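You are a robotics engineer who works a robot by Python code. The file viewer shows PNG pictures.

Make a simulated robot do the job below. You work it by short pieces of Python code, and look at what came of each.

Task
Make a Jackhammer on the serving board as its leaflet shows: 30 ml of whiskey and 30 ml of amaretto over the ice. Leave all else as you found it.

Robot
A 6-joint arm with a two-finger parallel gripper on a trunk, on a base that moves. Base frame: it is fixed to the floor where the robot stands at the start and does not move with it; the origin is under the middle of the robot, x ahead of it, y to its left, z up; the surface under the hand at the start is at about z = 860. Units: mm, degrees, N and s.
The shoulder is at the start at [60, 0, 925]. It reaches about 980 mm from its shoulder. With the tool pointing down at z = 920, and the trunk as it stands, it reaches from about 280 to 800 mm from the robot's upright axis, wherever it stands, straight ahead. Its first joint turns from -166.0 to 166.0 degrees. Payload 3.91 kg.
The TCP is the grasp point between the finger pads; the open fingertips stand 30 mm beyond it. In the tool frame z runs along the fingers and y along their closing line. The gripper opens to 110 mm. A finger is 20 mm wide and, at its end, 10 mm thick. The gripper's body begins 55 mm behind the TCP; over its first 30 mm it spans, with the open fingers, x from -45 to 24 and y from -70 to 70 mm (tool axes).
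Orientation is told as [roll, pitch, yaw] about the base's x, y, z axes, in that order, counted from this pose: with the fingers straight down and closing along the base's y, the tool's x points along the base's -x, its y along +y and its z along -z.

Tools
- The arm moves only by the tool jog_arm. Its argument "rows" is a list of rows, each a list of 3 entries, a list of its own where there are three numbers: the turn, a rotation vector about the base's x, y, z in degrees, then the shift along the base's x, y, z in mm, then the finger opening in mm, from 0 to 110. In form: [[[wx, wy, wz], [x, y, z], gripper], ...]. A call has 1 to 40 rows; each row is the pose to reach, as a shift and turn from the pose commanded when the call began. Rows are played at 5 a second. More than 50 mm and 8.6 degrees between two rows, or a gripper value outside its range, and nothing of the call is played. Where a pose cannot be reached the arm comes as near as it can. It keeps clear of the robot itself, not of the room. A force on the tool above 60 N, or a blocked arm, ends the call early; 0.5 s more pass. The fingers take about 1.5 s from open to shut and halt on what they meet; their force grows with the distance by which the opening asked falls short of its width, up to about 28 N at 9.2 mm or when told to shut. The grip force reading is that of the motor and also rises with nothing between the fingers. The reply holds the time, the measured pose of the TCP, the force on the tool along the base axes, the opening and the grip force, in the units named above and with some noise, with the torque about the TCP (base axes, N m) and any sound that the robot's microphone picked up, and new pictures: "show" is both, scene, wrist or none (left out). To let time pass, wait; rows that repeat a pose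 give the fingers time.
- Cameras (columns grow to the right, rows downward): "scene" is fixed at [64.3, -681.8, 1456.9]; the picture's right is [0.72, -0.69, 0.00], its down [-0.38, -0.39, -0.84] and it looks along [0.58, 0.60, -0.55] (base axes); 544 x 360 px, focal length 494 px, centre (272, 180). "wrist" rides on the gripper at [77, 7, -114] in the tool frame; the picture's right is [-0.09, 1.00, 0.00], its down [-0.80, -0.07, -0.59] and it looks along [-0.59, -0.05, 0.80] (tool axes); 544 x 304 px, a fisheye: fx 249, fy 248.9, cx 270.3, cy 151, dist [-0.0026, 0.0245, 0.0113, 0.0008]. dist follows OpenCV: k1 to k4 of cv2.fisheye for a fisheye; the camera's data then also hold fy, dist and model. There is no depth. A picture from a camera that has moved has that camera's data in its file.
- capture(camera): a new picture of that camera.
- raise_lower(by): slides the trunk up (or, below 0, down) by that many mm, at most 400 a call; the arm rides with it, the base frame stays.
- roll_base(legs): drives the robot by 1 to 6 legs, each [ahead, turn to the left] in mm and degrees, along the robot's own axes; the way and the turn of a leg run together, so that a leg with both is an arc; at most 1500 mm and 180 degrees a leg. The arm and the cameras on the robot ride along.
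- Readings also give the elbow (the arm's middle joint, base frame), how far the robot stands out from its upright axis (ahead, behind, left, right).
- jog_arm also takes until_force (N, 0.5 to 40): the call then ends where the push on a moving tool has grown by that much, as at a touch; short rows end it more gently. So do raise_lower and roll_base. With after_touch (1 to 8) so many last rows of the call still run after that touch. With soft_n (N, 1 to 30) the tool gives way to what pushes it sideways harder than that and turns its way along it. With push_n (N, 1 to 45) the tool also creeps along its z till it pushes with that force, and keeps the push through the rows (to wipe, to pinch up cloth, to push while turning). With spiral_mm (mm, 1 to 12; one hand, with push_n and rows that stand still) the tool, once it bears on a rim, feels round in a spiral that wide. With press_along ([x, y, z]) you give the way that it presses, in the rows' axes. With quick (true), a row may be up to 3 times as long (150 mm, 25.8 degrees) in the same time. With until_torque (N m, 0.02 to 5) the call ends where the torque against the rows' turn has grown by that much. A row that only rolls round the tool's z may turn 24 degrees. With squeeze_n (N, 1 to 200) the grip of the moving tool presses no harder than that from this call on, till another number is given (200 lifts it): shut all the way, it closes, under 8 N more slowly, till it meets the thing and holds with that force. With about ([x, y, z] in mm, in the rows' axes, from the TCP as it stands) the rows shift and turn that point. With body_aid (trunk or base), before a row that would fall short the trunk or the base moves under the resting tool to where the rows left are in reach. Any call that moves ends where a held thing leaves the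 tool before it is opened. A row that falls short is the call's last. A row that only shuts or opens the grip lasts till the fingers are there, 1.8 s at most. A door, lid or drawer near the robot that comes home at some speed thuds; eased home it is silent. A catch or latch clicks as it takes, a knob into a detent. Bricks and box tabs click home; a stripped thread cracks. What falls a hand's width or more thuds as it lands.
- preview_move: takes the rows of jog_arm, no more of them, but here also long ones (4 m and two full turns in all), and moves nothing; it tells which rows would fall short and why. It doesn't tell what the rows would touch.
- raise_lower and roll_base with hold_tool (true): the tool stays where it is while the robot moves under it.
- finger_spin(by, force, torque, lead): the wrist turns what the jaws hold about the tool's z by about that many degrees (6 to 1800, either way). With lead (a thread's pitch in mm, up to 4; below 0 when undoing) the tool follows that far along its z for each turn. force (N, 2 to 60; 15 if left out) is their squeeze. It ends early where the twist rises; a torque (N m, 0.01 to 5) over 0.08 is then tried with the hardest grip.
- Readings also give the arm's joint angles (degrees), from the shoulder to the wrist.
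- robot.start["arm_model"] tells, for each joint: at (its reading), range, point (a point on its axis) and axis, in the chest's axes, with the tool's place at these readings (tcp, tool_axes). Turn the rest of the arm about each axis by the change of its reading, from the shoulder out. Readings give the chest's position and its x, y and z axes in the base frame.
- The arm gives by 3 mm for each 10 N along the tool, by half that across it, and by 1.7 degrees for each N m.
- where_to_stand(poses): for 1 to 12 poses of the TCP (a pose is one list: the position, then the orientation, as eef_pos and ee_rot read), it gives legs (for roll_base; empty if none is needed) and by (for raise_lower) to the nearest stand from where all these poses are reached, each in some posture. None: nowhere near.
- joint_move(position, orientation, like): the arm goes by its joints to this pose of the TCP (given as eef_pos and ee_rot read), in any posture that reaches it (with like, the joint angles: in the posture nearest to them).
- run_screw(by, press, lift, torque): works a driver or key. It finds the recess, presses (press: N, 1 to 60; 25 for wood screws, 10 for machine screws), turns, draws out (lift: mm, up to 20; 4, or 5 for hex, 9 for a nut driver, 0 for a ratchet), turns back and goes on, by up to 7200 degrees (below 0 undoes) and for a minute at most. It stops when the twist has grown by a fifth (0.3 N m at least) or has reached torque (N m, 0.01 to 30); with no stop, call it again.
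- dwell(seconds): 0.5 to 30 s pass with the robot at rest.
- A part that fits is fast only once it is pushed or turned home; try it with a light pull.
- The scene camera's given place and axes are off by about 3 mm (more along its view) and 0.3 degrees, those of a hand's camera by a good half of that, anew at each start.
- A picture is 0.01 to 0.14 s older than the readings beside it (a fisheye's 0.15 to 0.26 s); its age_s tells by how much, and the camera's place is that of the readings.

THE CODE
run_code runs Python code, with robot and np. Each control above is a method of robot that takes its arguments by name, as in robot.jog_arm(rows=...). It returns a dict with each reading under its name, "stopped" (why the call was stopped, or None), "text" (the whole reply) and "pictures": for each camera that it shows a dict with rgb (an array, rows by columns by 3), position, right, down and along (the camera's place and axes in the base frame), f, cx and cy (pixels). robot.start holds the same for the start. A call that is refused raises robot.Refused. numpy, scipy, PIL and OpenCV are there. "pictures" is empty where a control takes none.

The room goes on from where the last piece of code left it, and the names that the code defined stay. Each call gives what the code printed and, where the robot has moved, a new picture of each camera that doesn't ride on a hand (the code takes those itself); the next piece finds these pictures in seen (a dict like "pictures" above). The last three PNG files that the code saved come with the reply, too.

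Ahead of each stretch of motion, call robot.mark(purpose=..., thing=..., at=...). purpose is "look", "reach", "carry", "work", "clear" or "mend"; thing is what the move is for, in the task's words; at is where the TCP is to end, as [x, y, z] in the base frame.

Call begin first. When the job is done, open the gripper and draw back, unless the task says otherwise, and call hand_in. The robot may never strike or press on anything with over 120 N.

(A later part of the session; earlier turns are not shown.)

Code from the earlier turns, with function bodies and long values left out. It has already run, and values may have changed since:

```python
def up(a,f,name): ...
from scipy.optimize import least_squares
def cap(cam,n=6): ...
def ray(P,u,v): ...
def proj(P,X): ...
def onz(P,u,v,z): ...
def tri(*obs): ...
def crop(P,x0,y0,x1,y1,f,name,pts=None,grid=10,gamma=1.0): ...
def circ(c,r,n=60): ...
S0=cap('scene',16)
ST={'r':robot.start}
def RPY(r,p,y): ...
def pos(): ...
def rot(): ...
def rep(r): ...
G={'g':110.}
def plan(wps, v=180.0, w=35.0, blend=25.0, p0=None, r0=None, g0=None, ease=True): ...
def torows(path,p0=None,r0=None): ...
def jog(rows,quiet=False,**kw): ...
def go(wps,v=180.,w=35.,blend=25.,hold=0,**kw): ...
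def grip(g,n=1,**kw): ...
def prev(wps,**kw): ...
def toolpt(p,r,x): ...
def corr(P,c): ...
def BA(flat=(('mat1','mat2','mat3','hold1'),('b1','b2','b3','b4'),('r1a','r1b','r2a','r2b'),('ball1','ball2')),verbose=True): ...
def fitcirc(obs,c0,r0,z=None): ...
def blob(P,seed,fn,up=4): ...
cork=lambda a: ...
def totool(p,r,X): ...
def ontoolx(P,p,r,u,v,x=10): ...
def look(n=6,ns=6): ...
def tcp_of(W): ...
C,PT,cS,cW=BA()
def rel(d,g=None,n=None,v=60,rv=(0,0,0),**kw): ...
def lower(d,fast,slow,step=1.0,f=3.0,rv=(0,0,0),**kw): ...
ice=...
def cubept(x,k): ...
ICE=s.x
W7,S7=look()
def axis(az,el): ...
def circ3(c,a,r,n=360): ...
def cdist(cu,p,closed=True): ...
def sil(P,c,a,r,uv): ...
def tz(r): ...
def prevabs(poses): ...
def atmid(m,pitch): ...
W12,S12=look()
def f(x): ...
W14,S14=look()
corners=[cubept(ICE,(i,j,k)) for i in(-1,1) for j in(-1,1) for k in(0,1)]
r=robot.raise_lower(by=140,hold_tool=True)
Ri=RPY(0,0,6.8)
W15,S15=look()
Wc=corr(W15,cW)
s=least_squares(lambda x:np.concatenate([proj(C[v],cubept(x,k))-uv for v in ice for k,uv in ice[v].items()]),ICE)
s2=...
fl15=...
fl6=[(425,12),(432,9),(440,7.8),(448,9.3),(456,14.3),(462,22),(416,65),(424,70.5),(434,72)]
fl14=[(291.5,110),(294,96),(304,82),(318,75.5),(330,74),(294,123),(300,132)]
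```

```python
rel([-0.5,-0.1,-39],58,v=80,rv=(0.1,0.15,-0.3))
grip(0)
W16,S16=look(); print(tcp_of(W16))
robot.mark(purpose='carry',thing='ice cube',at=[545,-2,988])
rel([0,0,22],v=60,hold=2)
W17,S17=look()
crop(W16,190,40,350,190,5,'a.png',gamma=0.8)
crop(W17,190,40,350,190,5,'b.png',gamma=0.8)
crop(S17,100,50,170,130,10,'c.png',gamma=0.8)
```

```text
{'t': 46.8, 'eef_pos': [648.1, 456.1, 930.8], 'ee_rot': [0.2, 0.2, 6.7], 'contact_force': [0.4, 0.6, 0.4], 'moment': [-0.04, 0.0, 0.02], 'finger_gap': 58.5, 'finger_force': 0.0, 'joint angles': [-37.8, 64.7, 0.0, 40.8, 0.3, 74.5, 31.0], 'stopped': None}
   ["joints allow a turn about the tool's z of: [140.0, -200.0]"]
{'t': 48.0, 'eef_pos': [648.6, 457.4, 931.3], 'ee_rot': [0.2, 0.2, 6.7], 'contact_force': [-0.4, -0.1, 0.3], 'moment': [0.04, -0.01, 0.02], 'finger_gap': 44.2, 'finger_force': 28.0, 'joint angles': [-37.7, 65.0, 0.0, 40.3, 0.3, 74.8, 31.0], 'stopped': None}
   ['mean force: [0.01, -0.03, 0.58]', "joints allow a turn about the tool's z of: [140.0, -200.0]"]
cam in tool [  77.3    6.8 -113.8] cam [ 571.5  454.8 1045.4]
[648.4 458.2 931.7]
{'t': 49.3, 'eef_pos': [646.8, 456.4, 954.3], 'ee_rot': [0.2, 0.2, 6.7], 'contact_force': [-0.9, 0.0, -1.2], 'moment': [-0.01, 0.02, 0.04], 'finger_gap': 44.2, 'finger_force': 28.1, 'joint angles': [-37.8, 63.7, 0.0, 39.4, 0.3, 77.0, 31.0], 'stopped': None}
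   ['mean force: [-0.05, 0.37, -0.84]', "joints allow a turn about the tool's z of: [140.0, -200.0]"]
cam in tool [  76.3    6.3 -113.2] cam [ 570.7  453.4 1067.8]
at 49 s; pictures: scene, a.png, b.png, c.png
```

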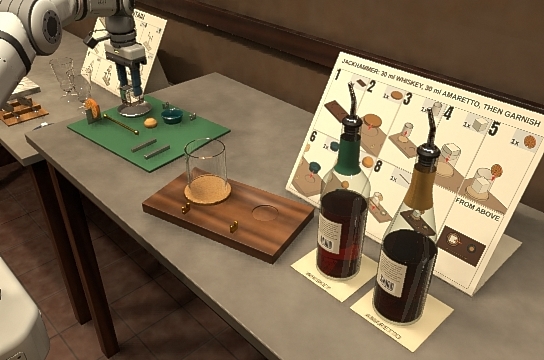

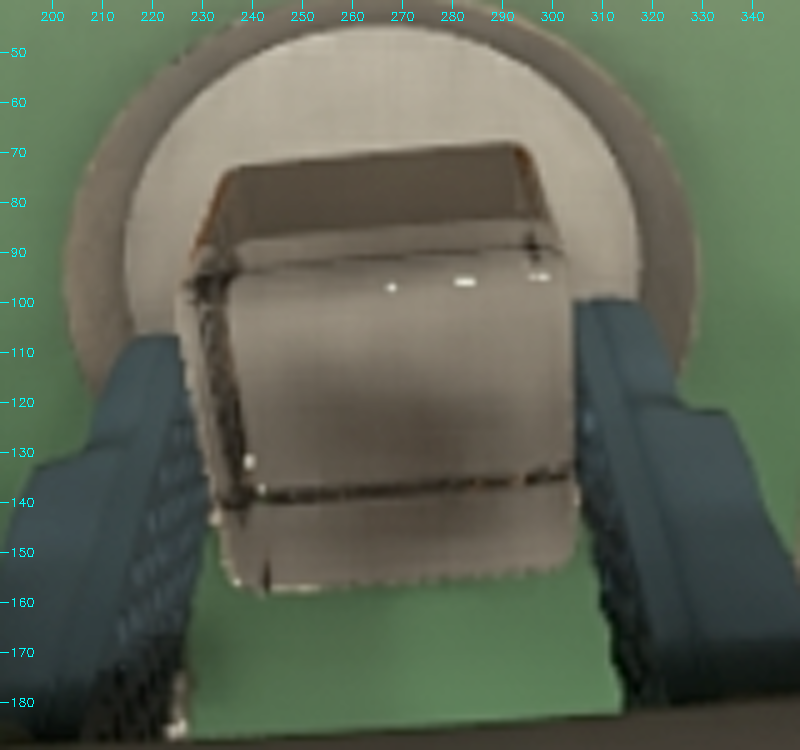

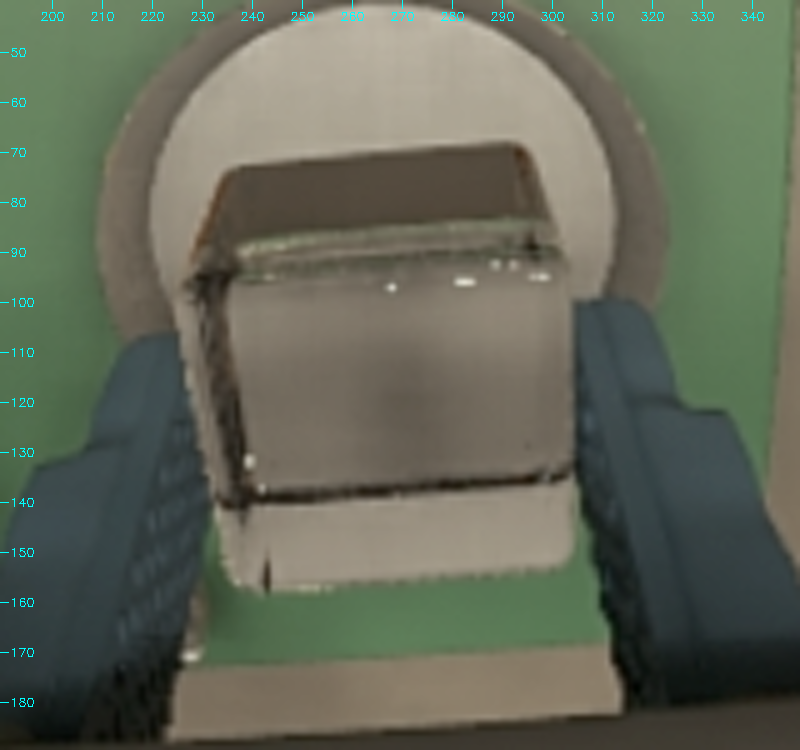

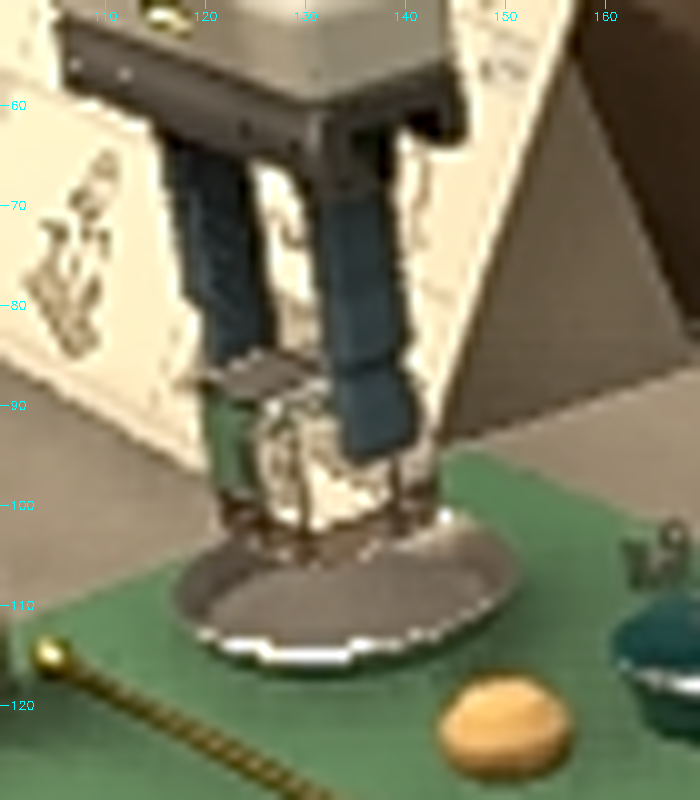

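```python
Wc=corr(W17,cW); p=tcp_of(W17); r=W17['r']
for uv in [(225,106.5),(304.5,99.5),(213,109),(316,99.5),(320.5,107),(210.5,118),(334.5,121.5),(197,132),(342,135),(325,120),(207.5,128)]:
    print(uv,ontoolx(Wc,p,r,*uv))
Rb=RPY(0,0,15.7)
go([([640,420,990],None),([560,110,1065],Rb),([545.5,-2.5,1062],Rb)],v=170,blend=35,hold=1)
W18,S18=look(); Wc=corr(W18,cW)
crop(Wc,180,10,360,190,7,'a.png',gamma=0.8,pts=[circ([545.5,-2.5,984],38.5,40)])
crop(S18,165,70,255,220,8,'b.png',gamma=0.8)
crop(Wc,0,0,544,304,3,'c.png',grid=20,gamma=0.8)
print(tcp_of(W18))
```

```text
(225, 106.5) [ 10.  -26.1  30.4]
(304.5, 99.5) [10.  24.6 30.9]
(213, 109) [ 10.  -33.7  28.6]
(316, 99.5) [10.  31.7 29.8]
(320.5, 107) [10.  32.7 19.1]
(210.5, 118) [ 10.  -32.8  16.6]
(334.5, 121.5) [10.  37.2  1.3]
(197, 132) [ 10.  -37.6   1.7]
(342, 135) [ 10.   38.1 -12.1]
(325, 120) [10.  32.5  3.4]
(207.5, 128) [ 10.  -32.2   4.9]
{'t': 53.1, 'eef_pos': [548.5, -2.5, 1062.2], 'ee_rot': [-0.2, 0.0, 15.2], 'contact_force': [0.4, -0.7, -0.9], 'moment': [0.02, 0.01, 0.0], 'finger_gap': 44.2, 'finger_force': 27.8, 'joint angles': [0.1, 17.2, 0.0, 105.1, -0.1, 57.6, -15.3], 'stopped': None}
   ["joints allow a turn about the tool's z of: [180.0, -150.0]"]
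cam in tool [  77.8    7.1 -113.4] cam [ 471.5  -15.7 1175.6]
[ 547.7   -1.6 1062.2]
at 53 s; pictures: scene, a.png, b.png, c.png
```

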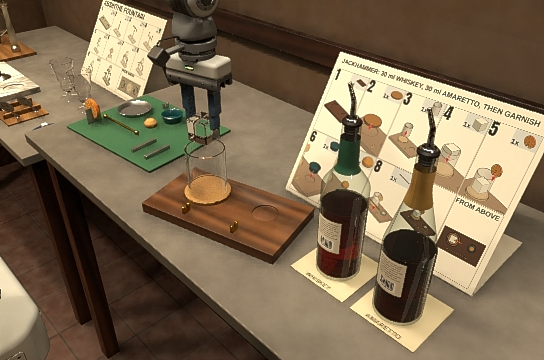

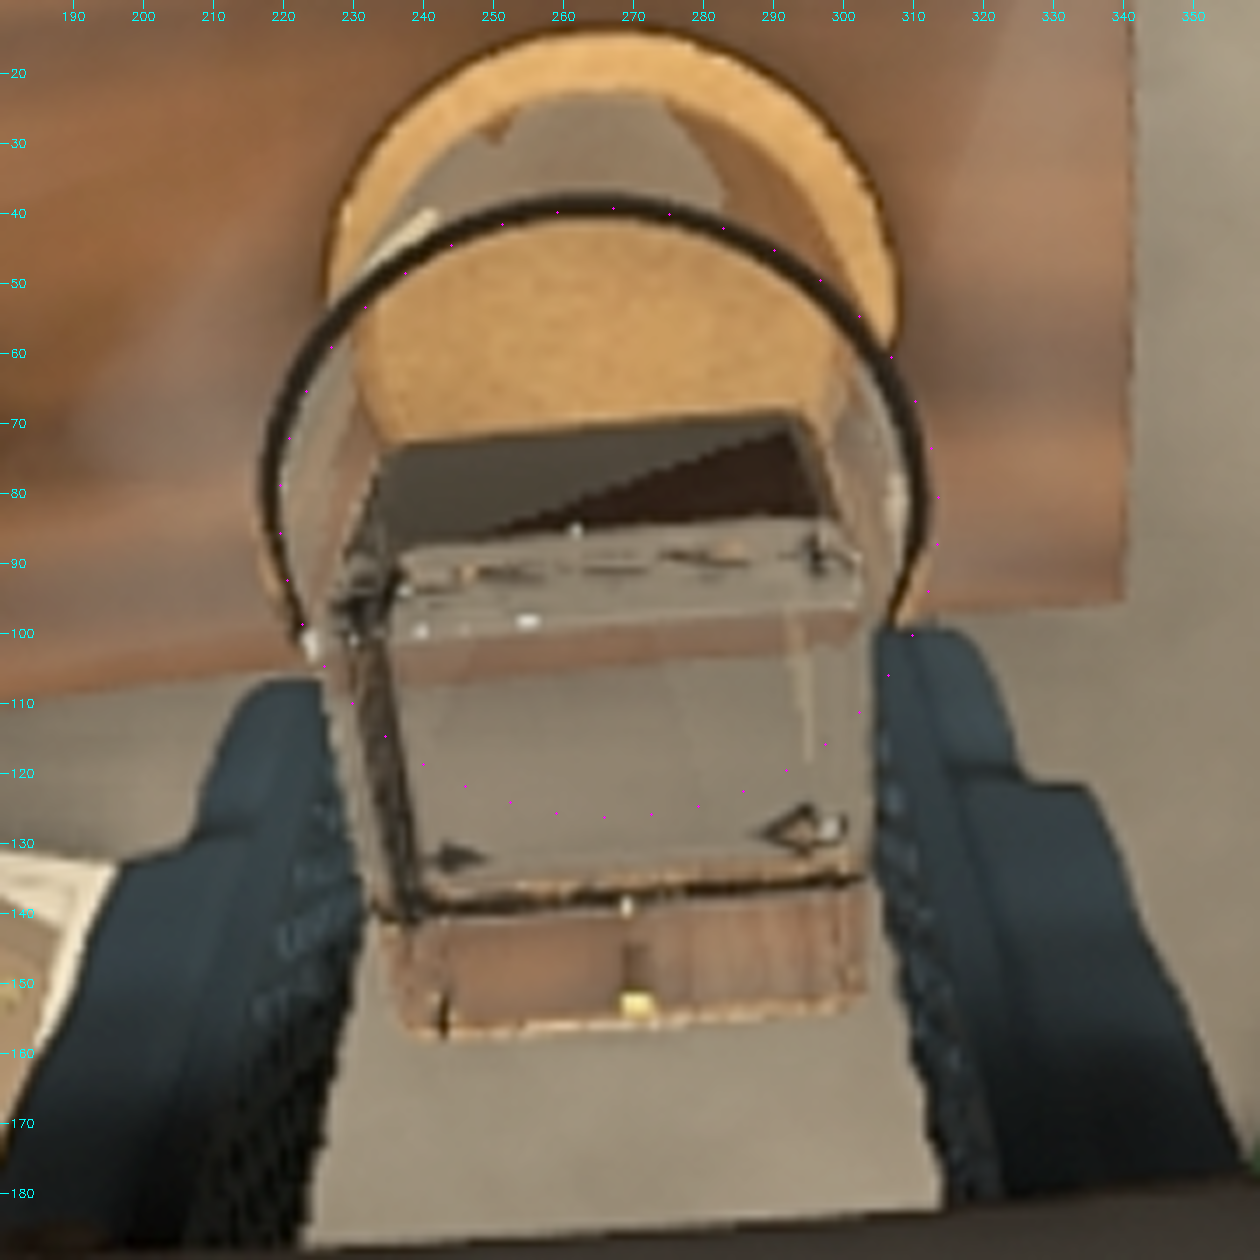

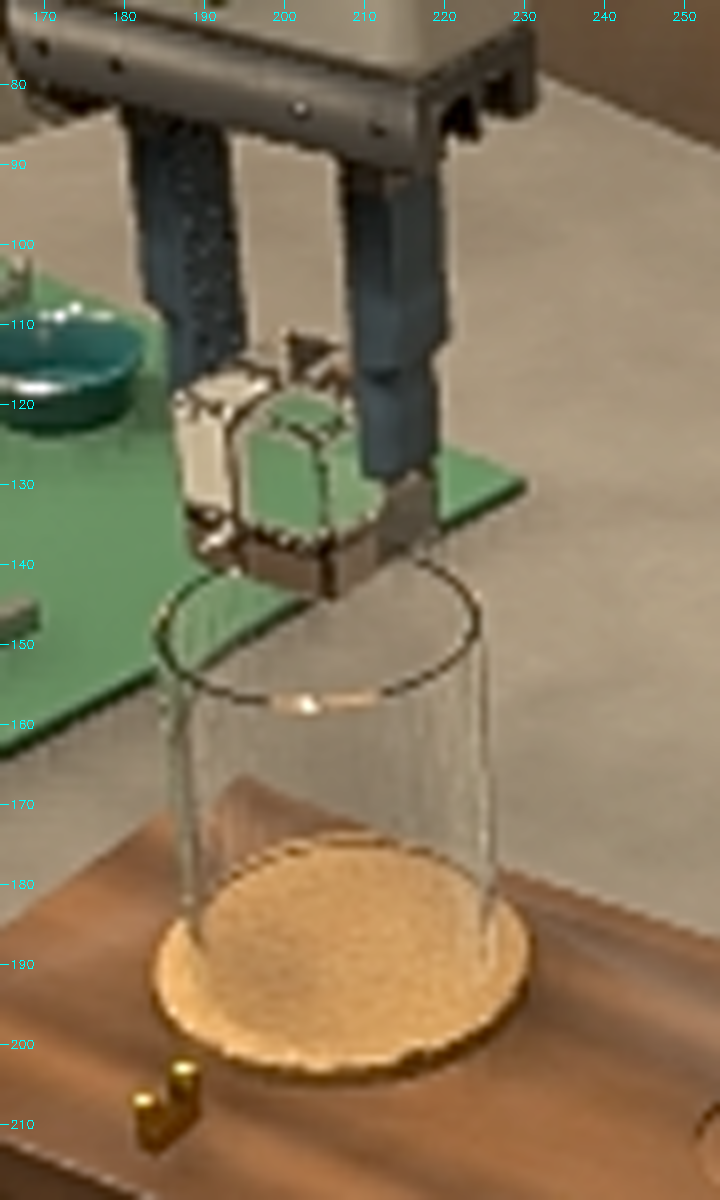

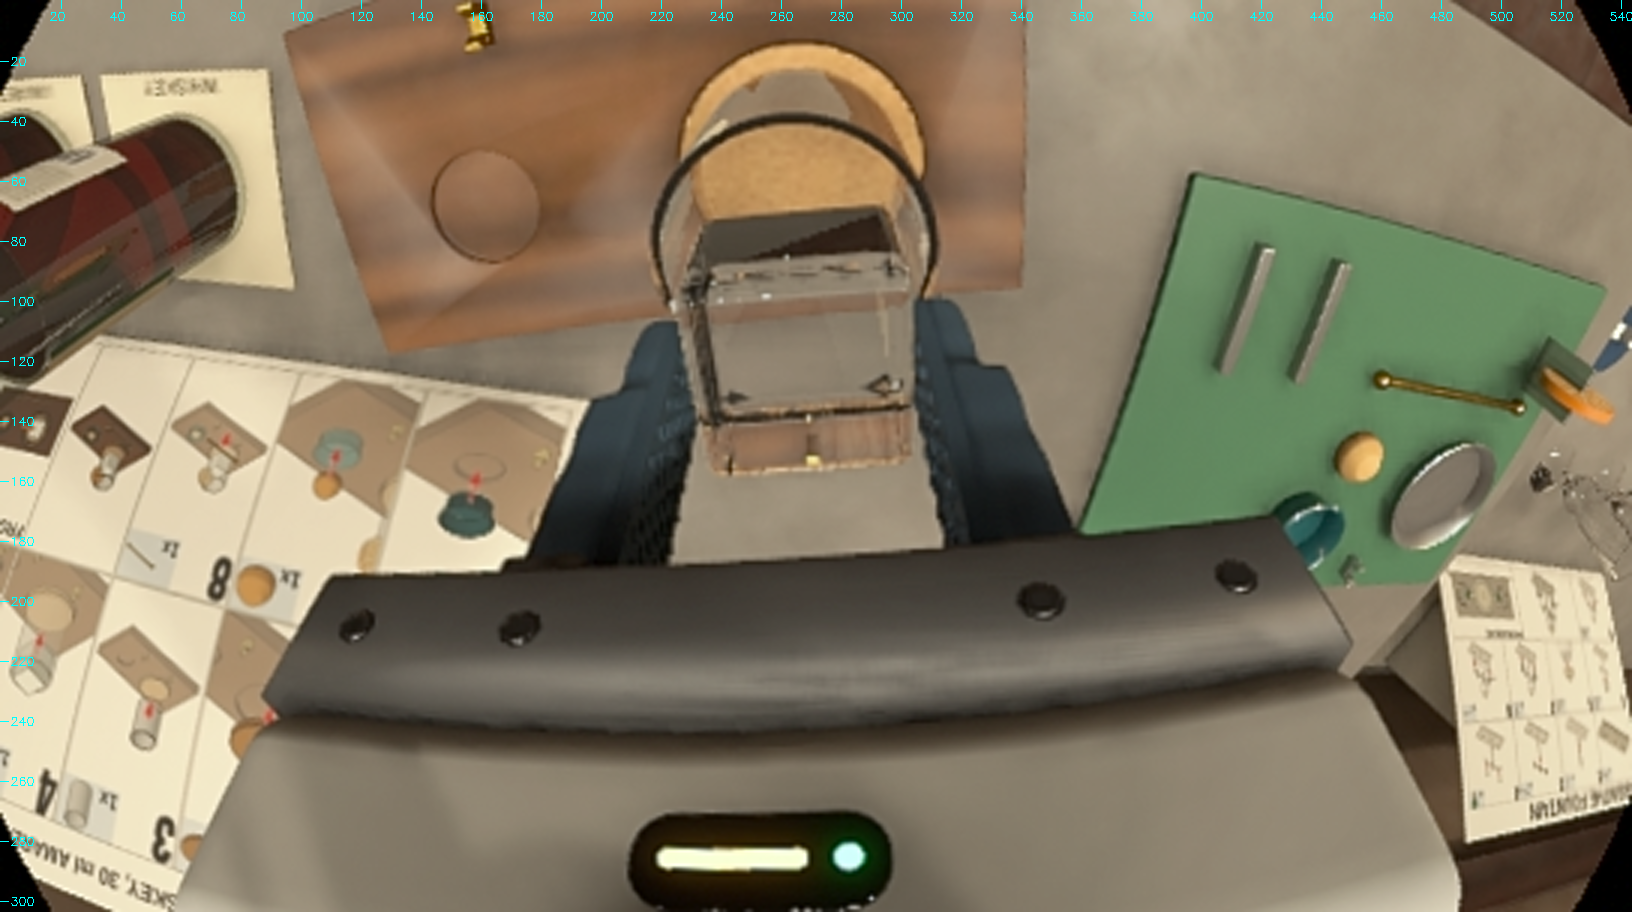

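```python
rm=[(222,99),(218.3,86),(218.2,76),(221,65),(228,54),(238,45.3),(250,40.5),(265,38.8),(280,41.3),(293,47.5),(303,57),(309,69),(311,80),(310.3,89),(307.3,97)]
x,e=fitcirc([(Wc,rm)],[545,-2,984],38.5,z=984);print(x,e)
rS=[(184.3,149),(187,153.5),(193,156.3),(203,157.5),(213,156),(221,151.7),(224.3,146.5),(222,142),(216,138.7),(207.3,137.8),(192,140.8),(186.5,144.5)]
print(fitcirc([(Wc,rm),(corr(S14,cS),rS)],[545,-2,984],38.5))
d=x[:2]-toolpt(tcp_of(W18),W18['r'],[0,-0.3,30])[:2]; print(d)
rel([d[0],d[1],-42],v=70,hold=1)
W19,S19=look(); Wc=corr(W19,cW)
crop(Wc,180,10,360,190,7,'a.png',gamma=0.8,pts=[circ([x[0],x[1],984],38.5,40)])
print(tcp_of(W19))
```

```text
[544.4  -4.5  37.9] 0.27395360719676365
(array([544.7,  -4.6,  38. , 984.3]), 0.466918736307314)
[-3.4 -2.5]
{'t': 54.7, 'eef_pos': [542.9, -4.0, 1018.7], 'ee_rot': [-0.2, 0.1, 15.2], 'contact_force': [-0.3, 0.4, 0.2], 'moment': [-0.01, -0.01, -0.02], 'finger_gap': 44.2, 'finger_force': 28.1, 'joint angles': [0.4, 19.9, 0.0, 108.8, -0.2, 51.3, -15.6], 'stopped': None}
   ["joints allow a turn about the tool's z of: [180.0, -150.0]"]
cam in tool [  77.7    5.3 -113.7] cam [ 466.6  -18.8 1132.5]
[ 542.6   -4.8 1019. ]
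at 55 s; pictures: scene, a.png
```

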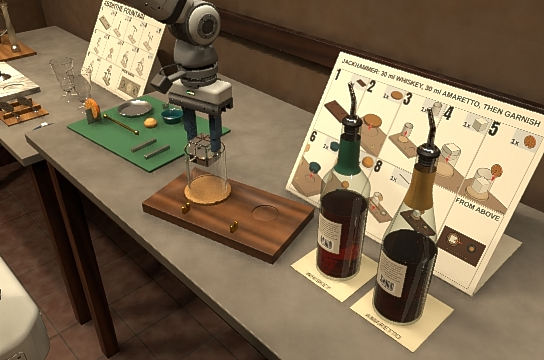

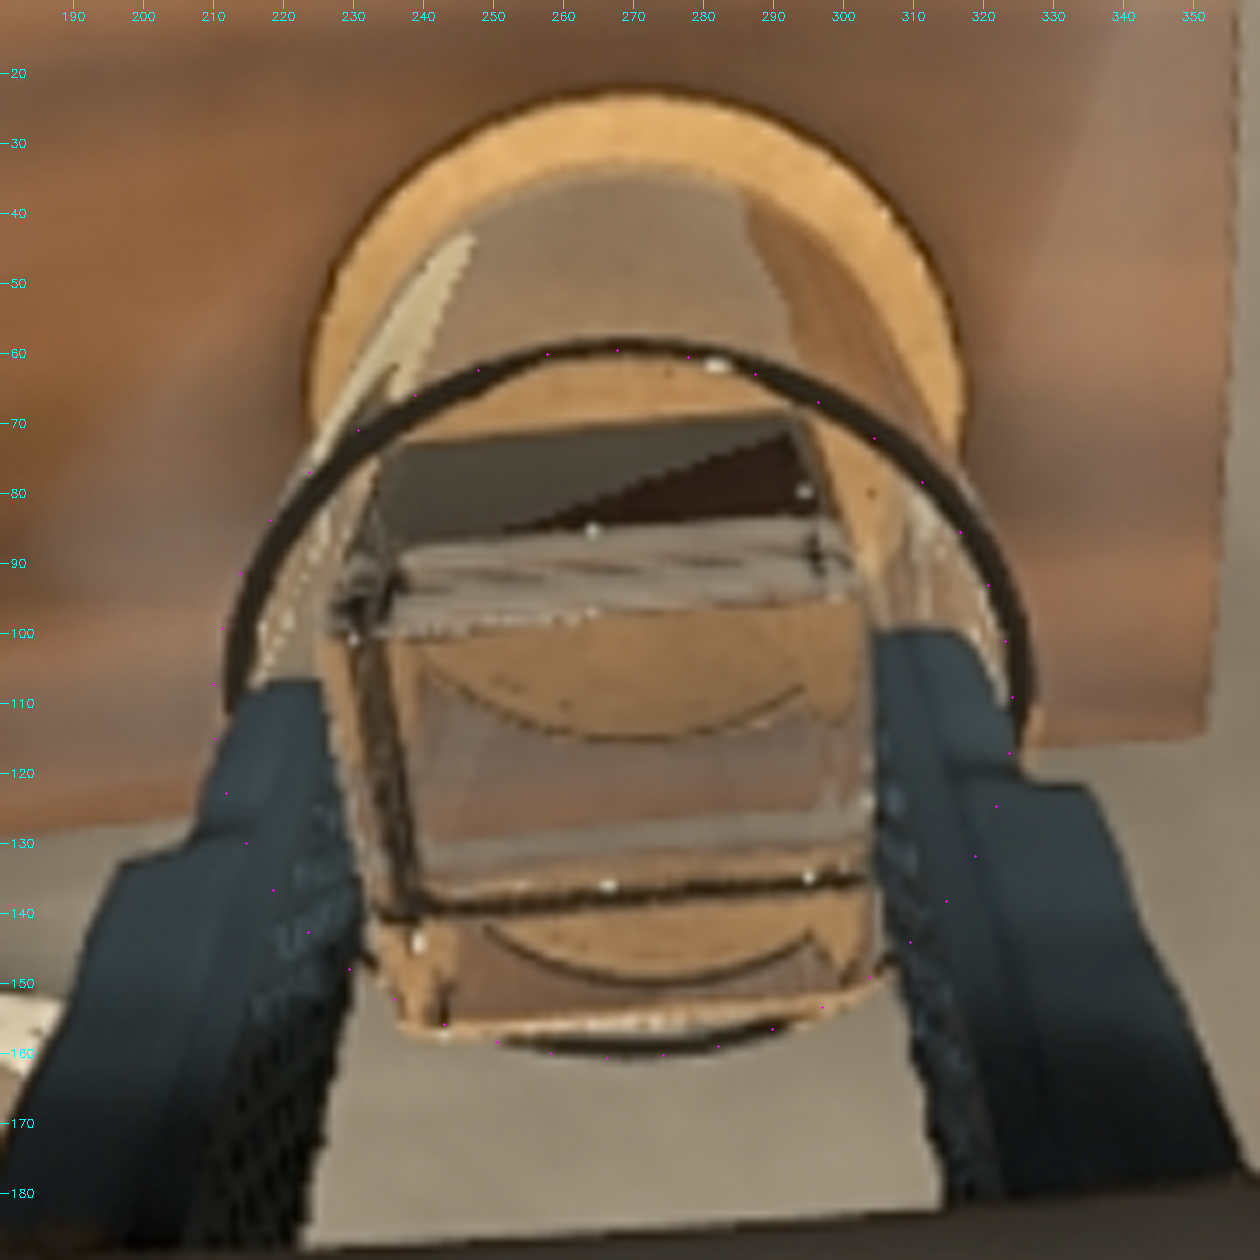

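```python
rm=[(213,108),(214.5,96),(220,83),(230,71.5),(245,63),(258,59.5),(270,58.8),(282,61.5),(296,66),(309,75),(319,87),(324.5,100),(325.5,109),(255,158),(270,159.3),(285,157.3)]
x,e=fitcirc([(Wc,rm)],[545,-2,984],38.5,z=984.3);print(x,e)
d=x[:2]-toolpt(tcp_of(W19),W19['r'],[0,-0.3,30])[:2]; print(d)
d=d*0.75
g=G['g']; rows=[[[0,0,0],[d[0],d[1],-z],g] for z in (1.5,4,8,13,18,23,26.5,28.5)]
jog(rows,until_force=4)
W20,S20=look(); Wc=corr(W20,cW)
crop(Wc,170,10,370,190,7,'a.png',gamma=0.8)
crop(S20,165,100,255,220,10,'b.png',gamma=0.8)
print(tcp_of(W20))
```

```text
[543.3  -3.6  37.9] 0.49426417013841917
[0.6 1.6]
{'t': 56.6, 'eef_pos': [545.0, -3.8, 990.3], 'ee_rot': [-0.2, 0.0, 15.2], 'contact_force': [-0.7, 0.5, -0.6], 'moment': [0.02, 0.02, 0.02], 'finger_gap': 44.2, 'finger_force': 27.9, 'joint angles': [0.4, 22.2, 0.0, 110.3, -0.2, 47.5, -15.5], 'stopped': None}
   ["joints allow a turn about the tool's z of: [180.0, -150.0]"]
cam in tool [  77.3    6.  -115.6] cam [ 468.7  -17.9 1105.9]
[544.9  -3.8 992.5]
at 57 s; pictures: scene, a.png, b.png
```

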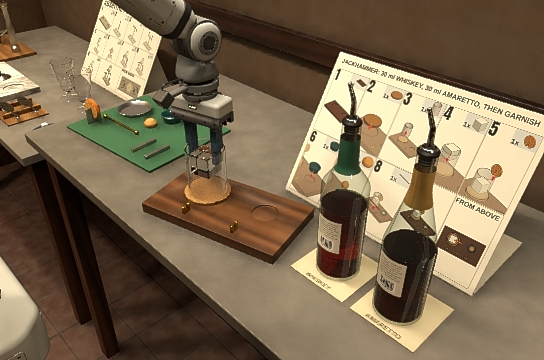

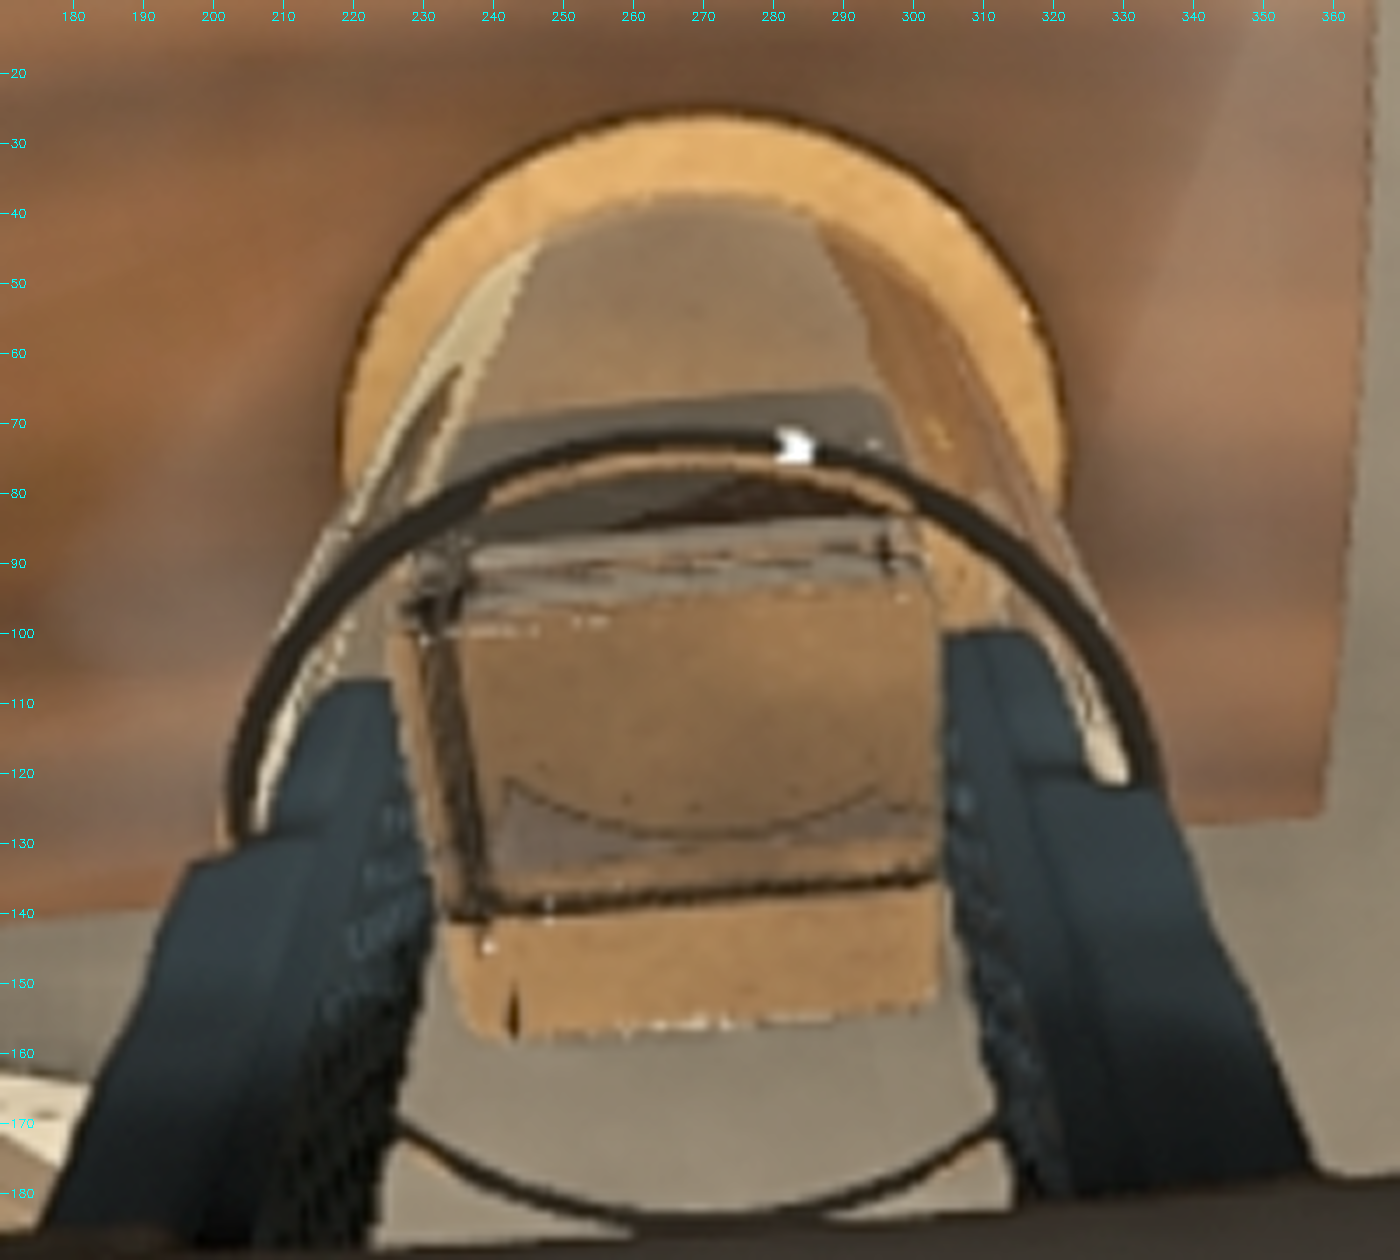

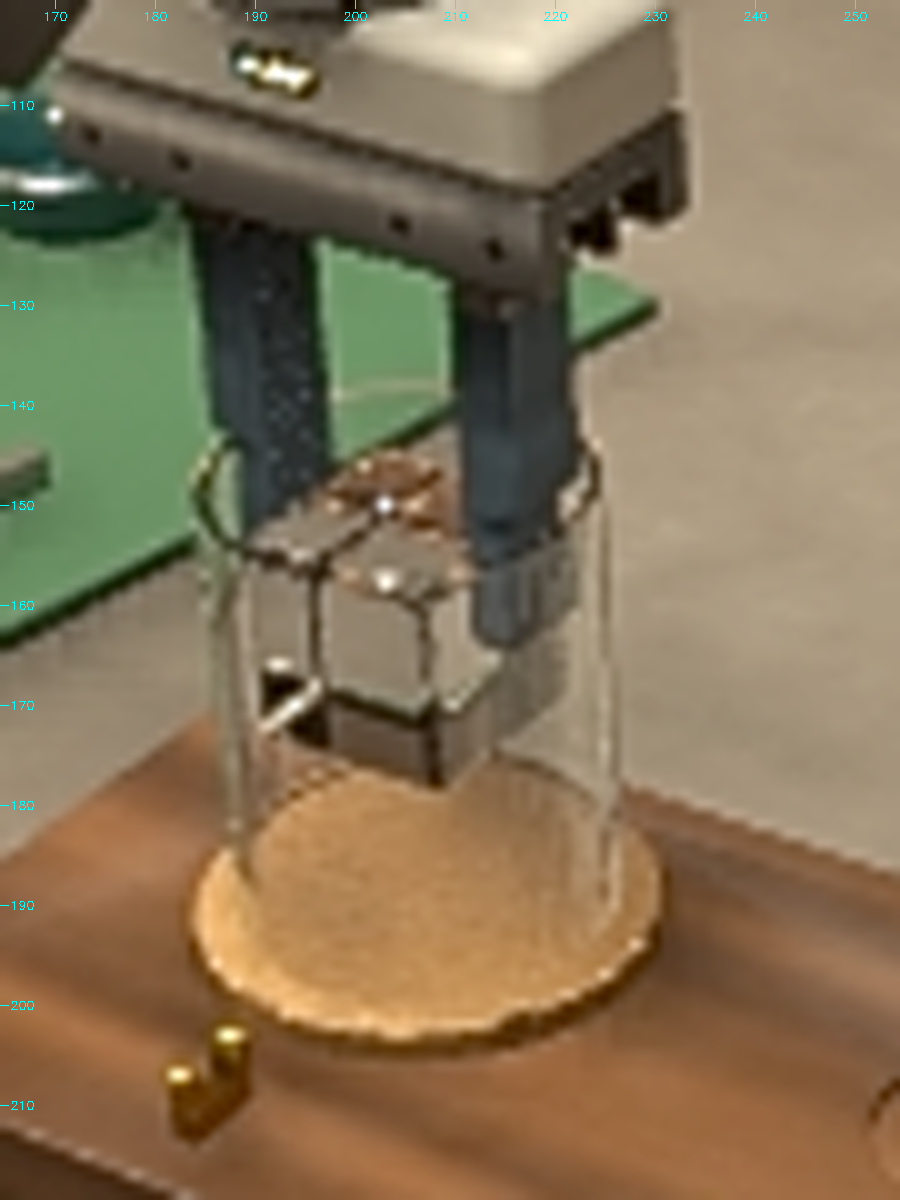

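```python
robot.mark(purpose='clear',thing='ice cube',at=[545,-4,1040])
jog([[[0,0,0],[0,0,-2.5],0],[[0,0,0],[0,0,-2.5],47.8],[[0,0,0],[0,0,-2.5],47.8],[[0,0,0],[0,0,-2.5],47.8]])
W21,S21=look(); Wc=corr(W21,cW)
crop(Wc,170,10,370,190,6,'a.png',gamma=0.8)
crop(S21,165,100,255,220,8,'b.png',gamma=0.8)
```

```text
{'t': 57.5, 'eef_pos': [544.0, -3.7, 986.9], 'ee_rot': [-0.3, 0.0, 15.7], 'contact_force': [-0.2, 0.6, -0.2], 'moment': [0.0, -0.02, 0.0], 'finger_gap': 47.4, 'finger_force': 0.1, 'joint angles': [0.4, 22.5, 0.0, 110.5, -0.2, 47.0, -15.8], 'stopped': None}
   ['mean force: [-0.53, 1.24, 0.4]', "joints allow a turn about the tool's z of: [180.0, -150.0]"]
cam in tool [  76.9    6.  -115. ] cam [ 468.2  -18.2 1101.9]
at 58 s; pictures: scene, a.png, b.png
```

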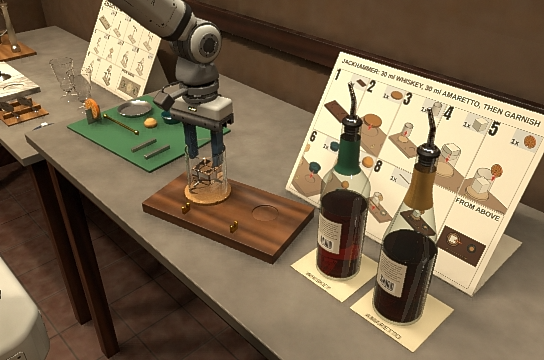

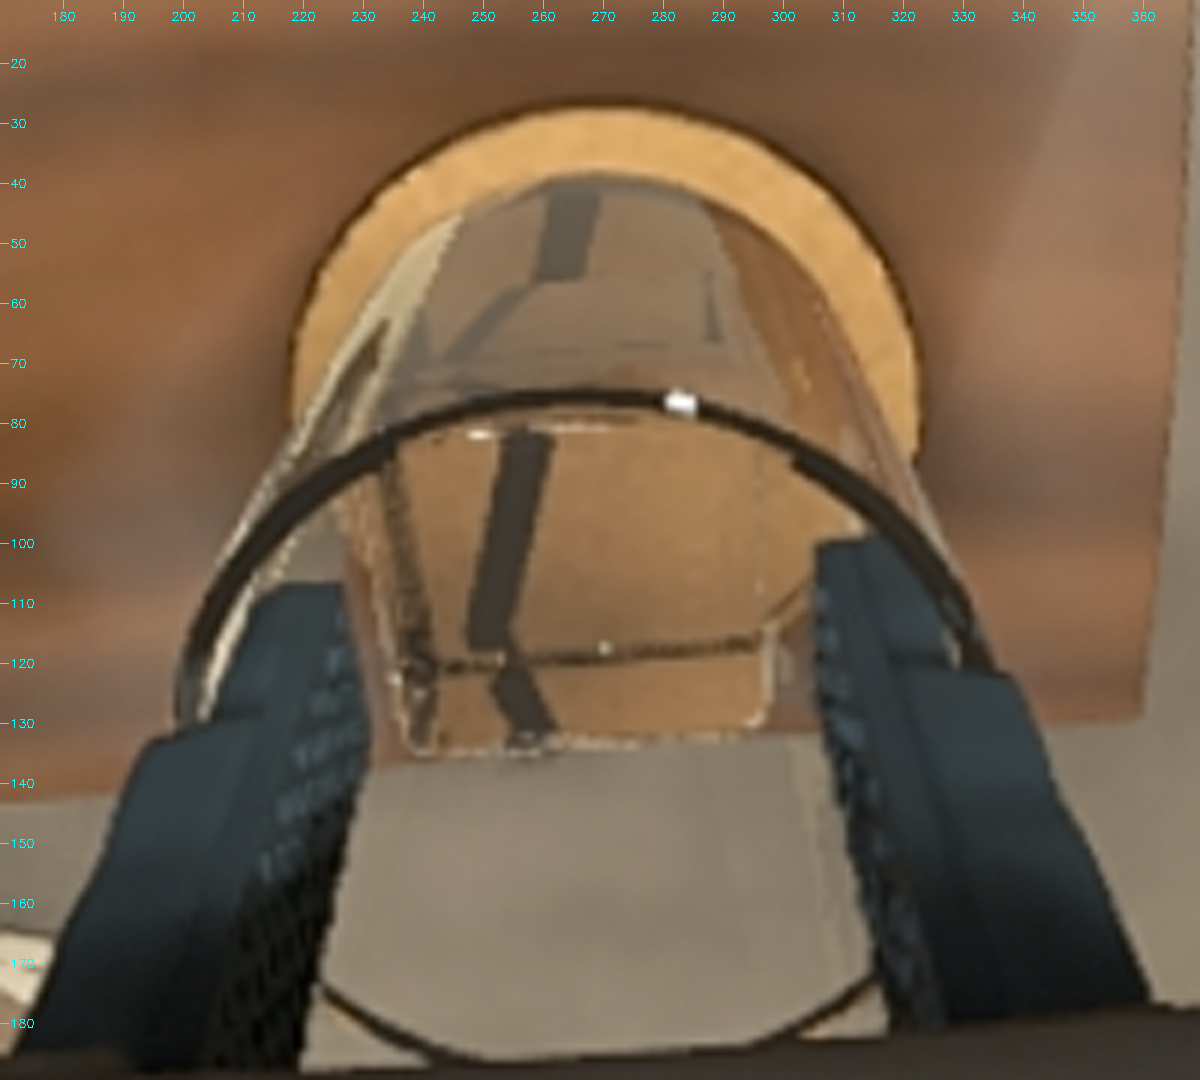

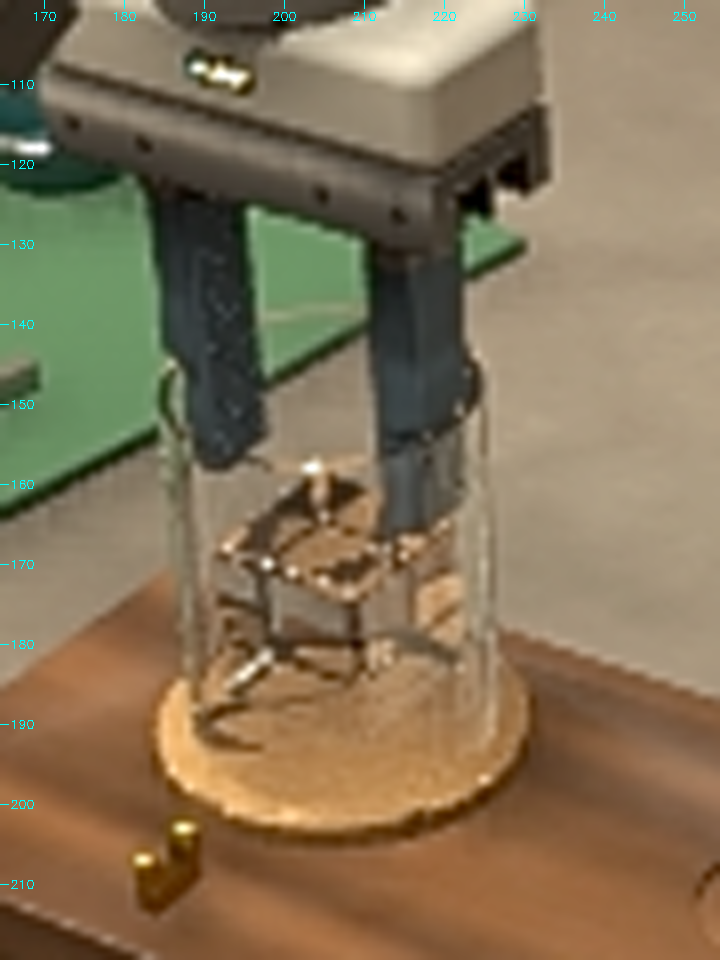

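```python
S22=cap('scene',20); Sc=corr(S22,cS); C['S']=corr(S0,cS)
crop(Sc,305,75,385,185,12,'a.png',gamma=0.8)
crop(Sc,305,175,385,290,12,'b.png',gamma=0.6)
crop(W18,0,10,110,135,10,'c.png',gamma=0.6)
```

```text
at 58 s; pictures: a.png, b.png, c.png
```

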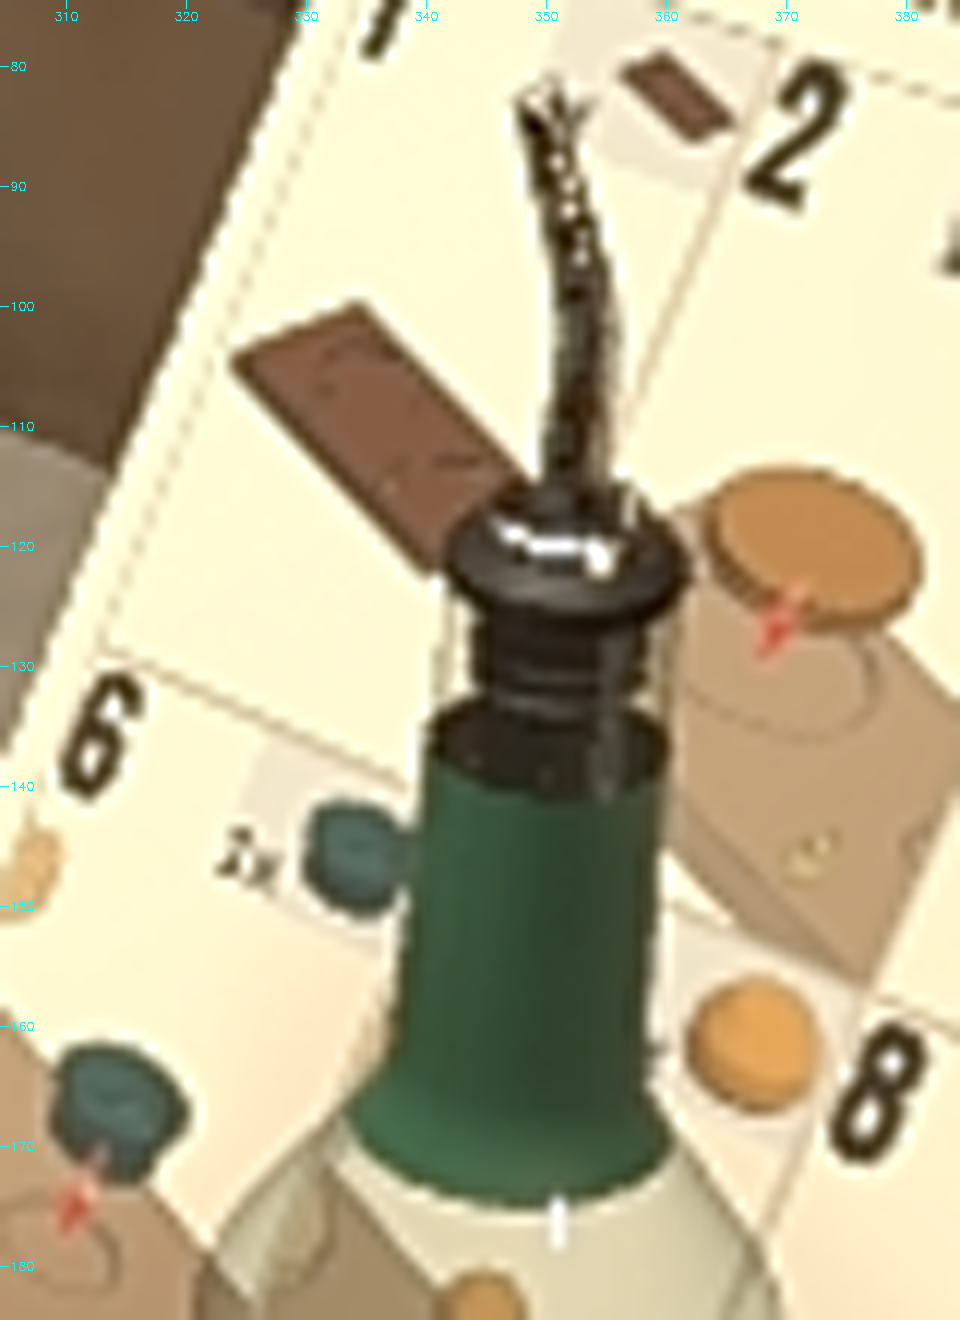

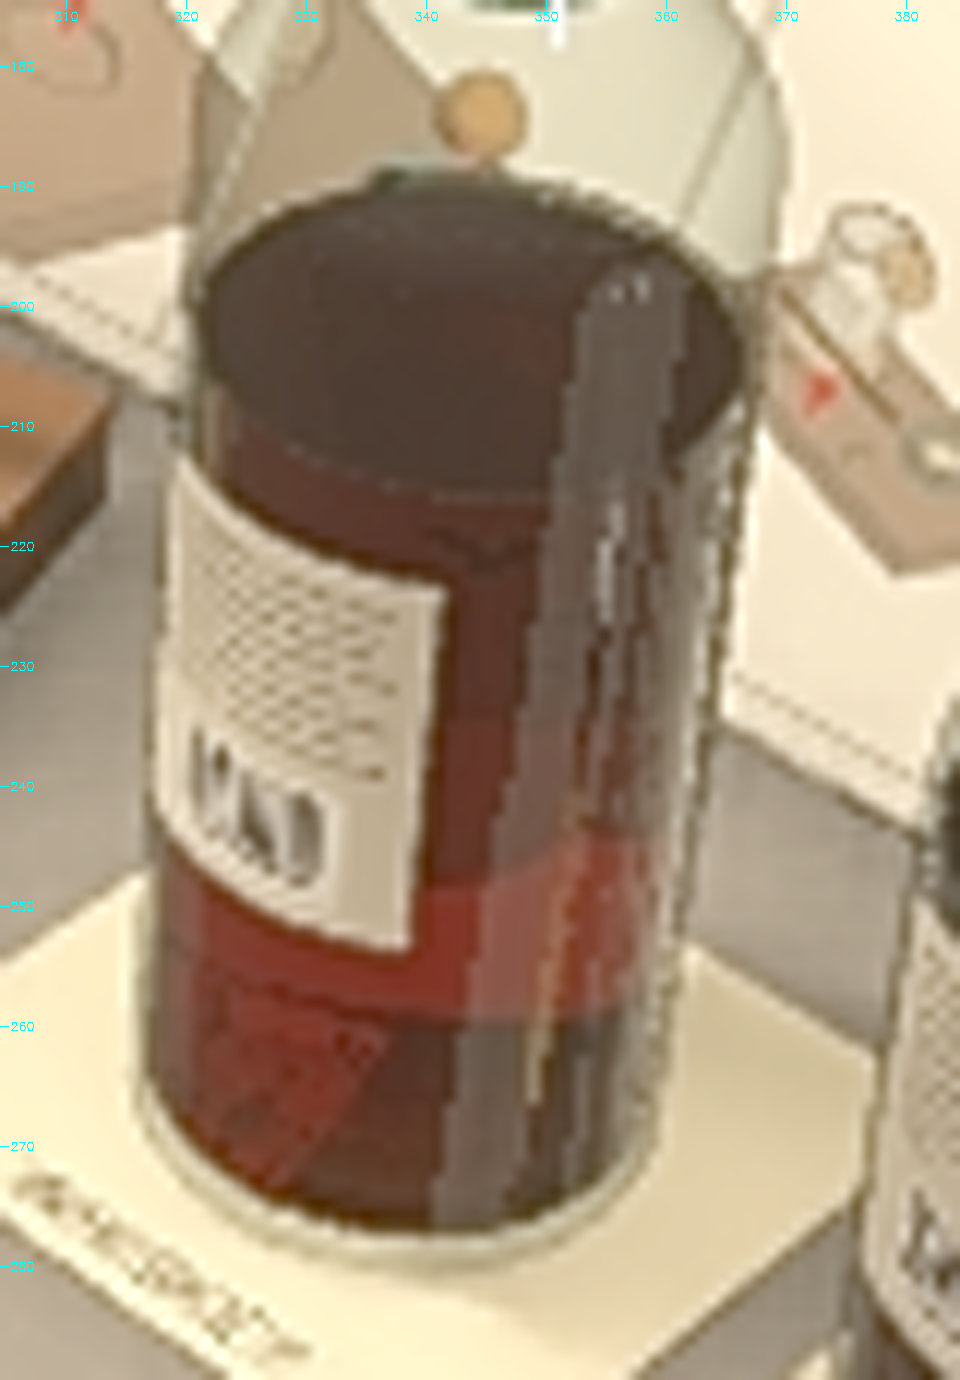

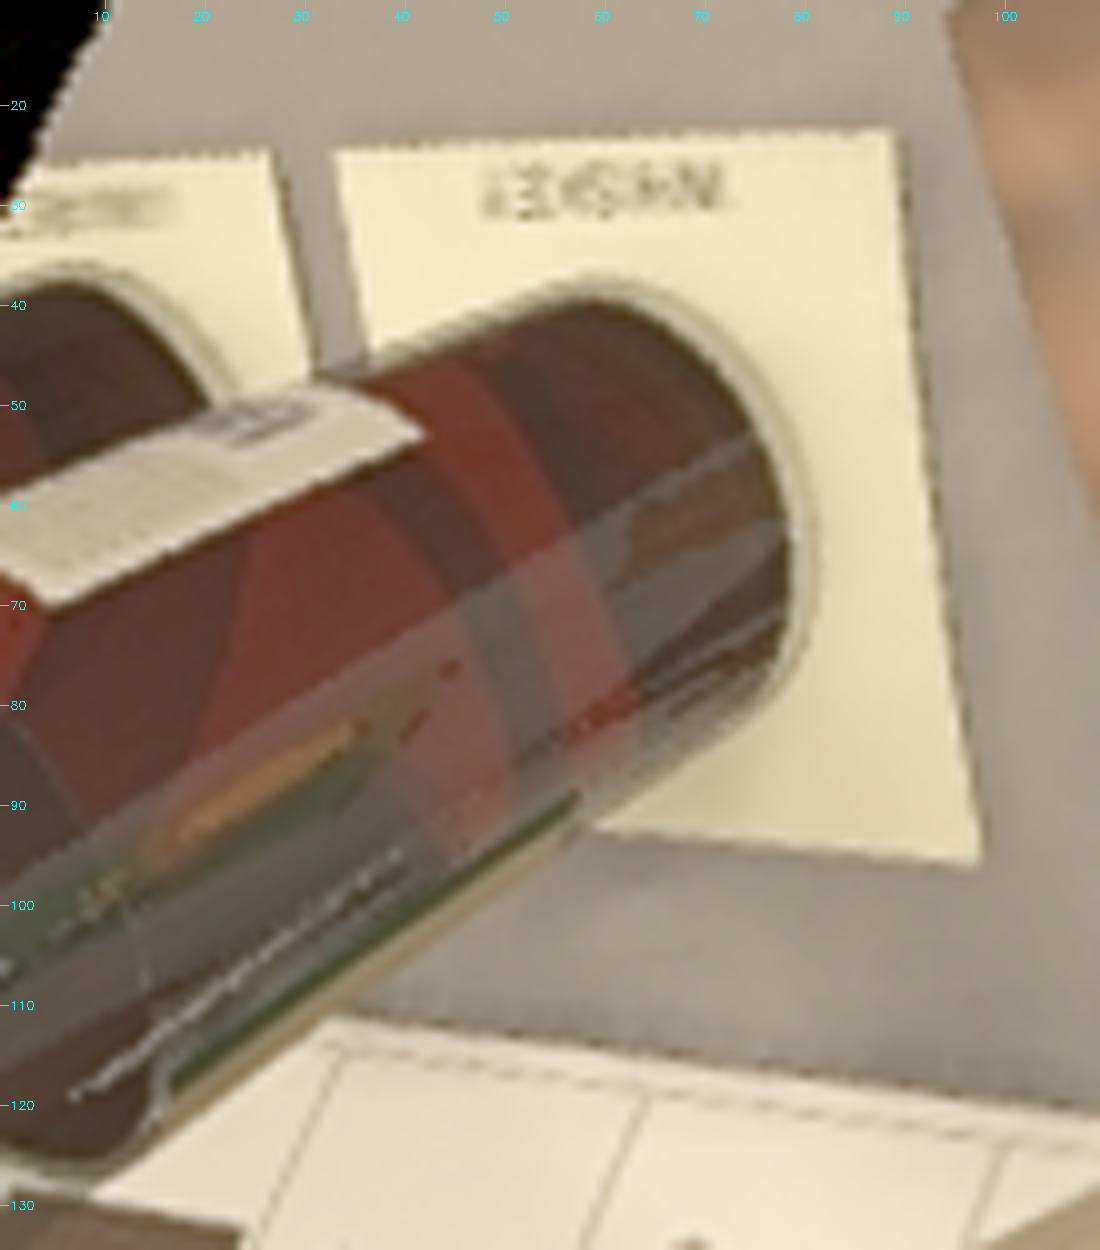

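```python
crop(Sc,375,100,455,225,11,'a.png',gamma=0.8)
crop(Sc,365,215,445,335,11,'b.png',gamma=0.6)
crop(W12,0,0,544,304,3,'c.png',gamma=0.7,grid=20)
```

```text
at 58 s; pictures: a.png, b.png, c.png
```

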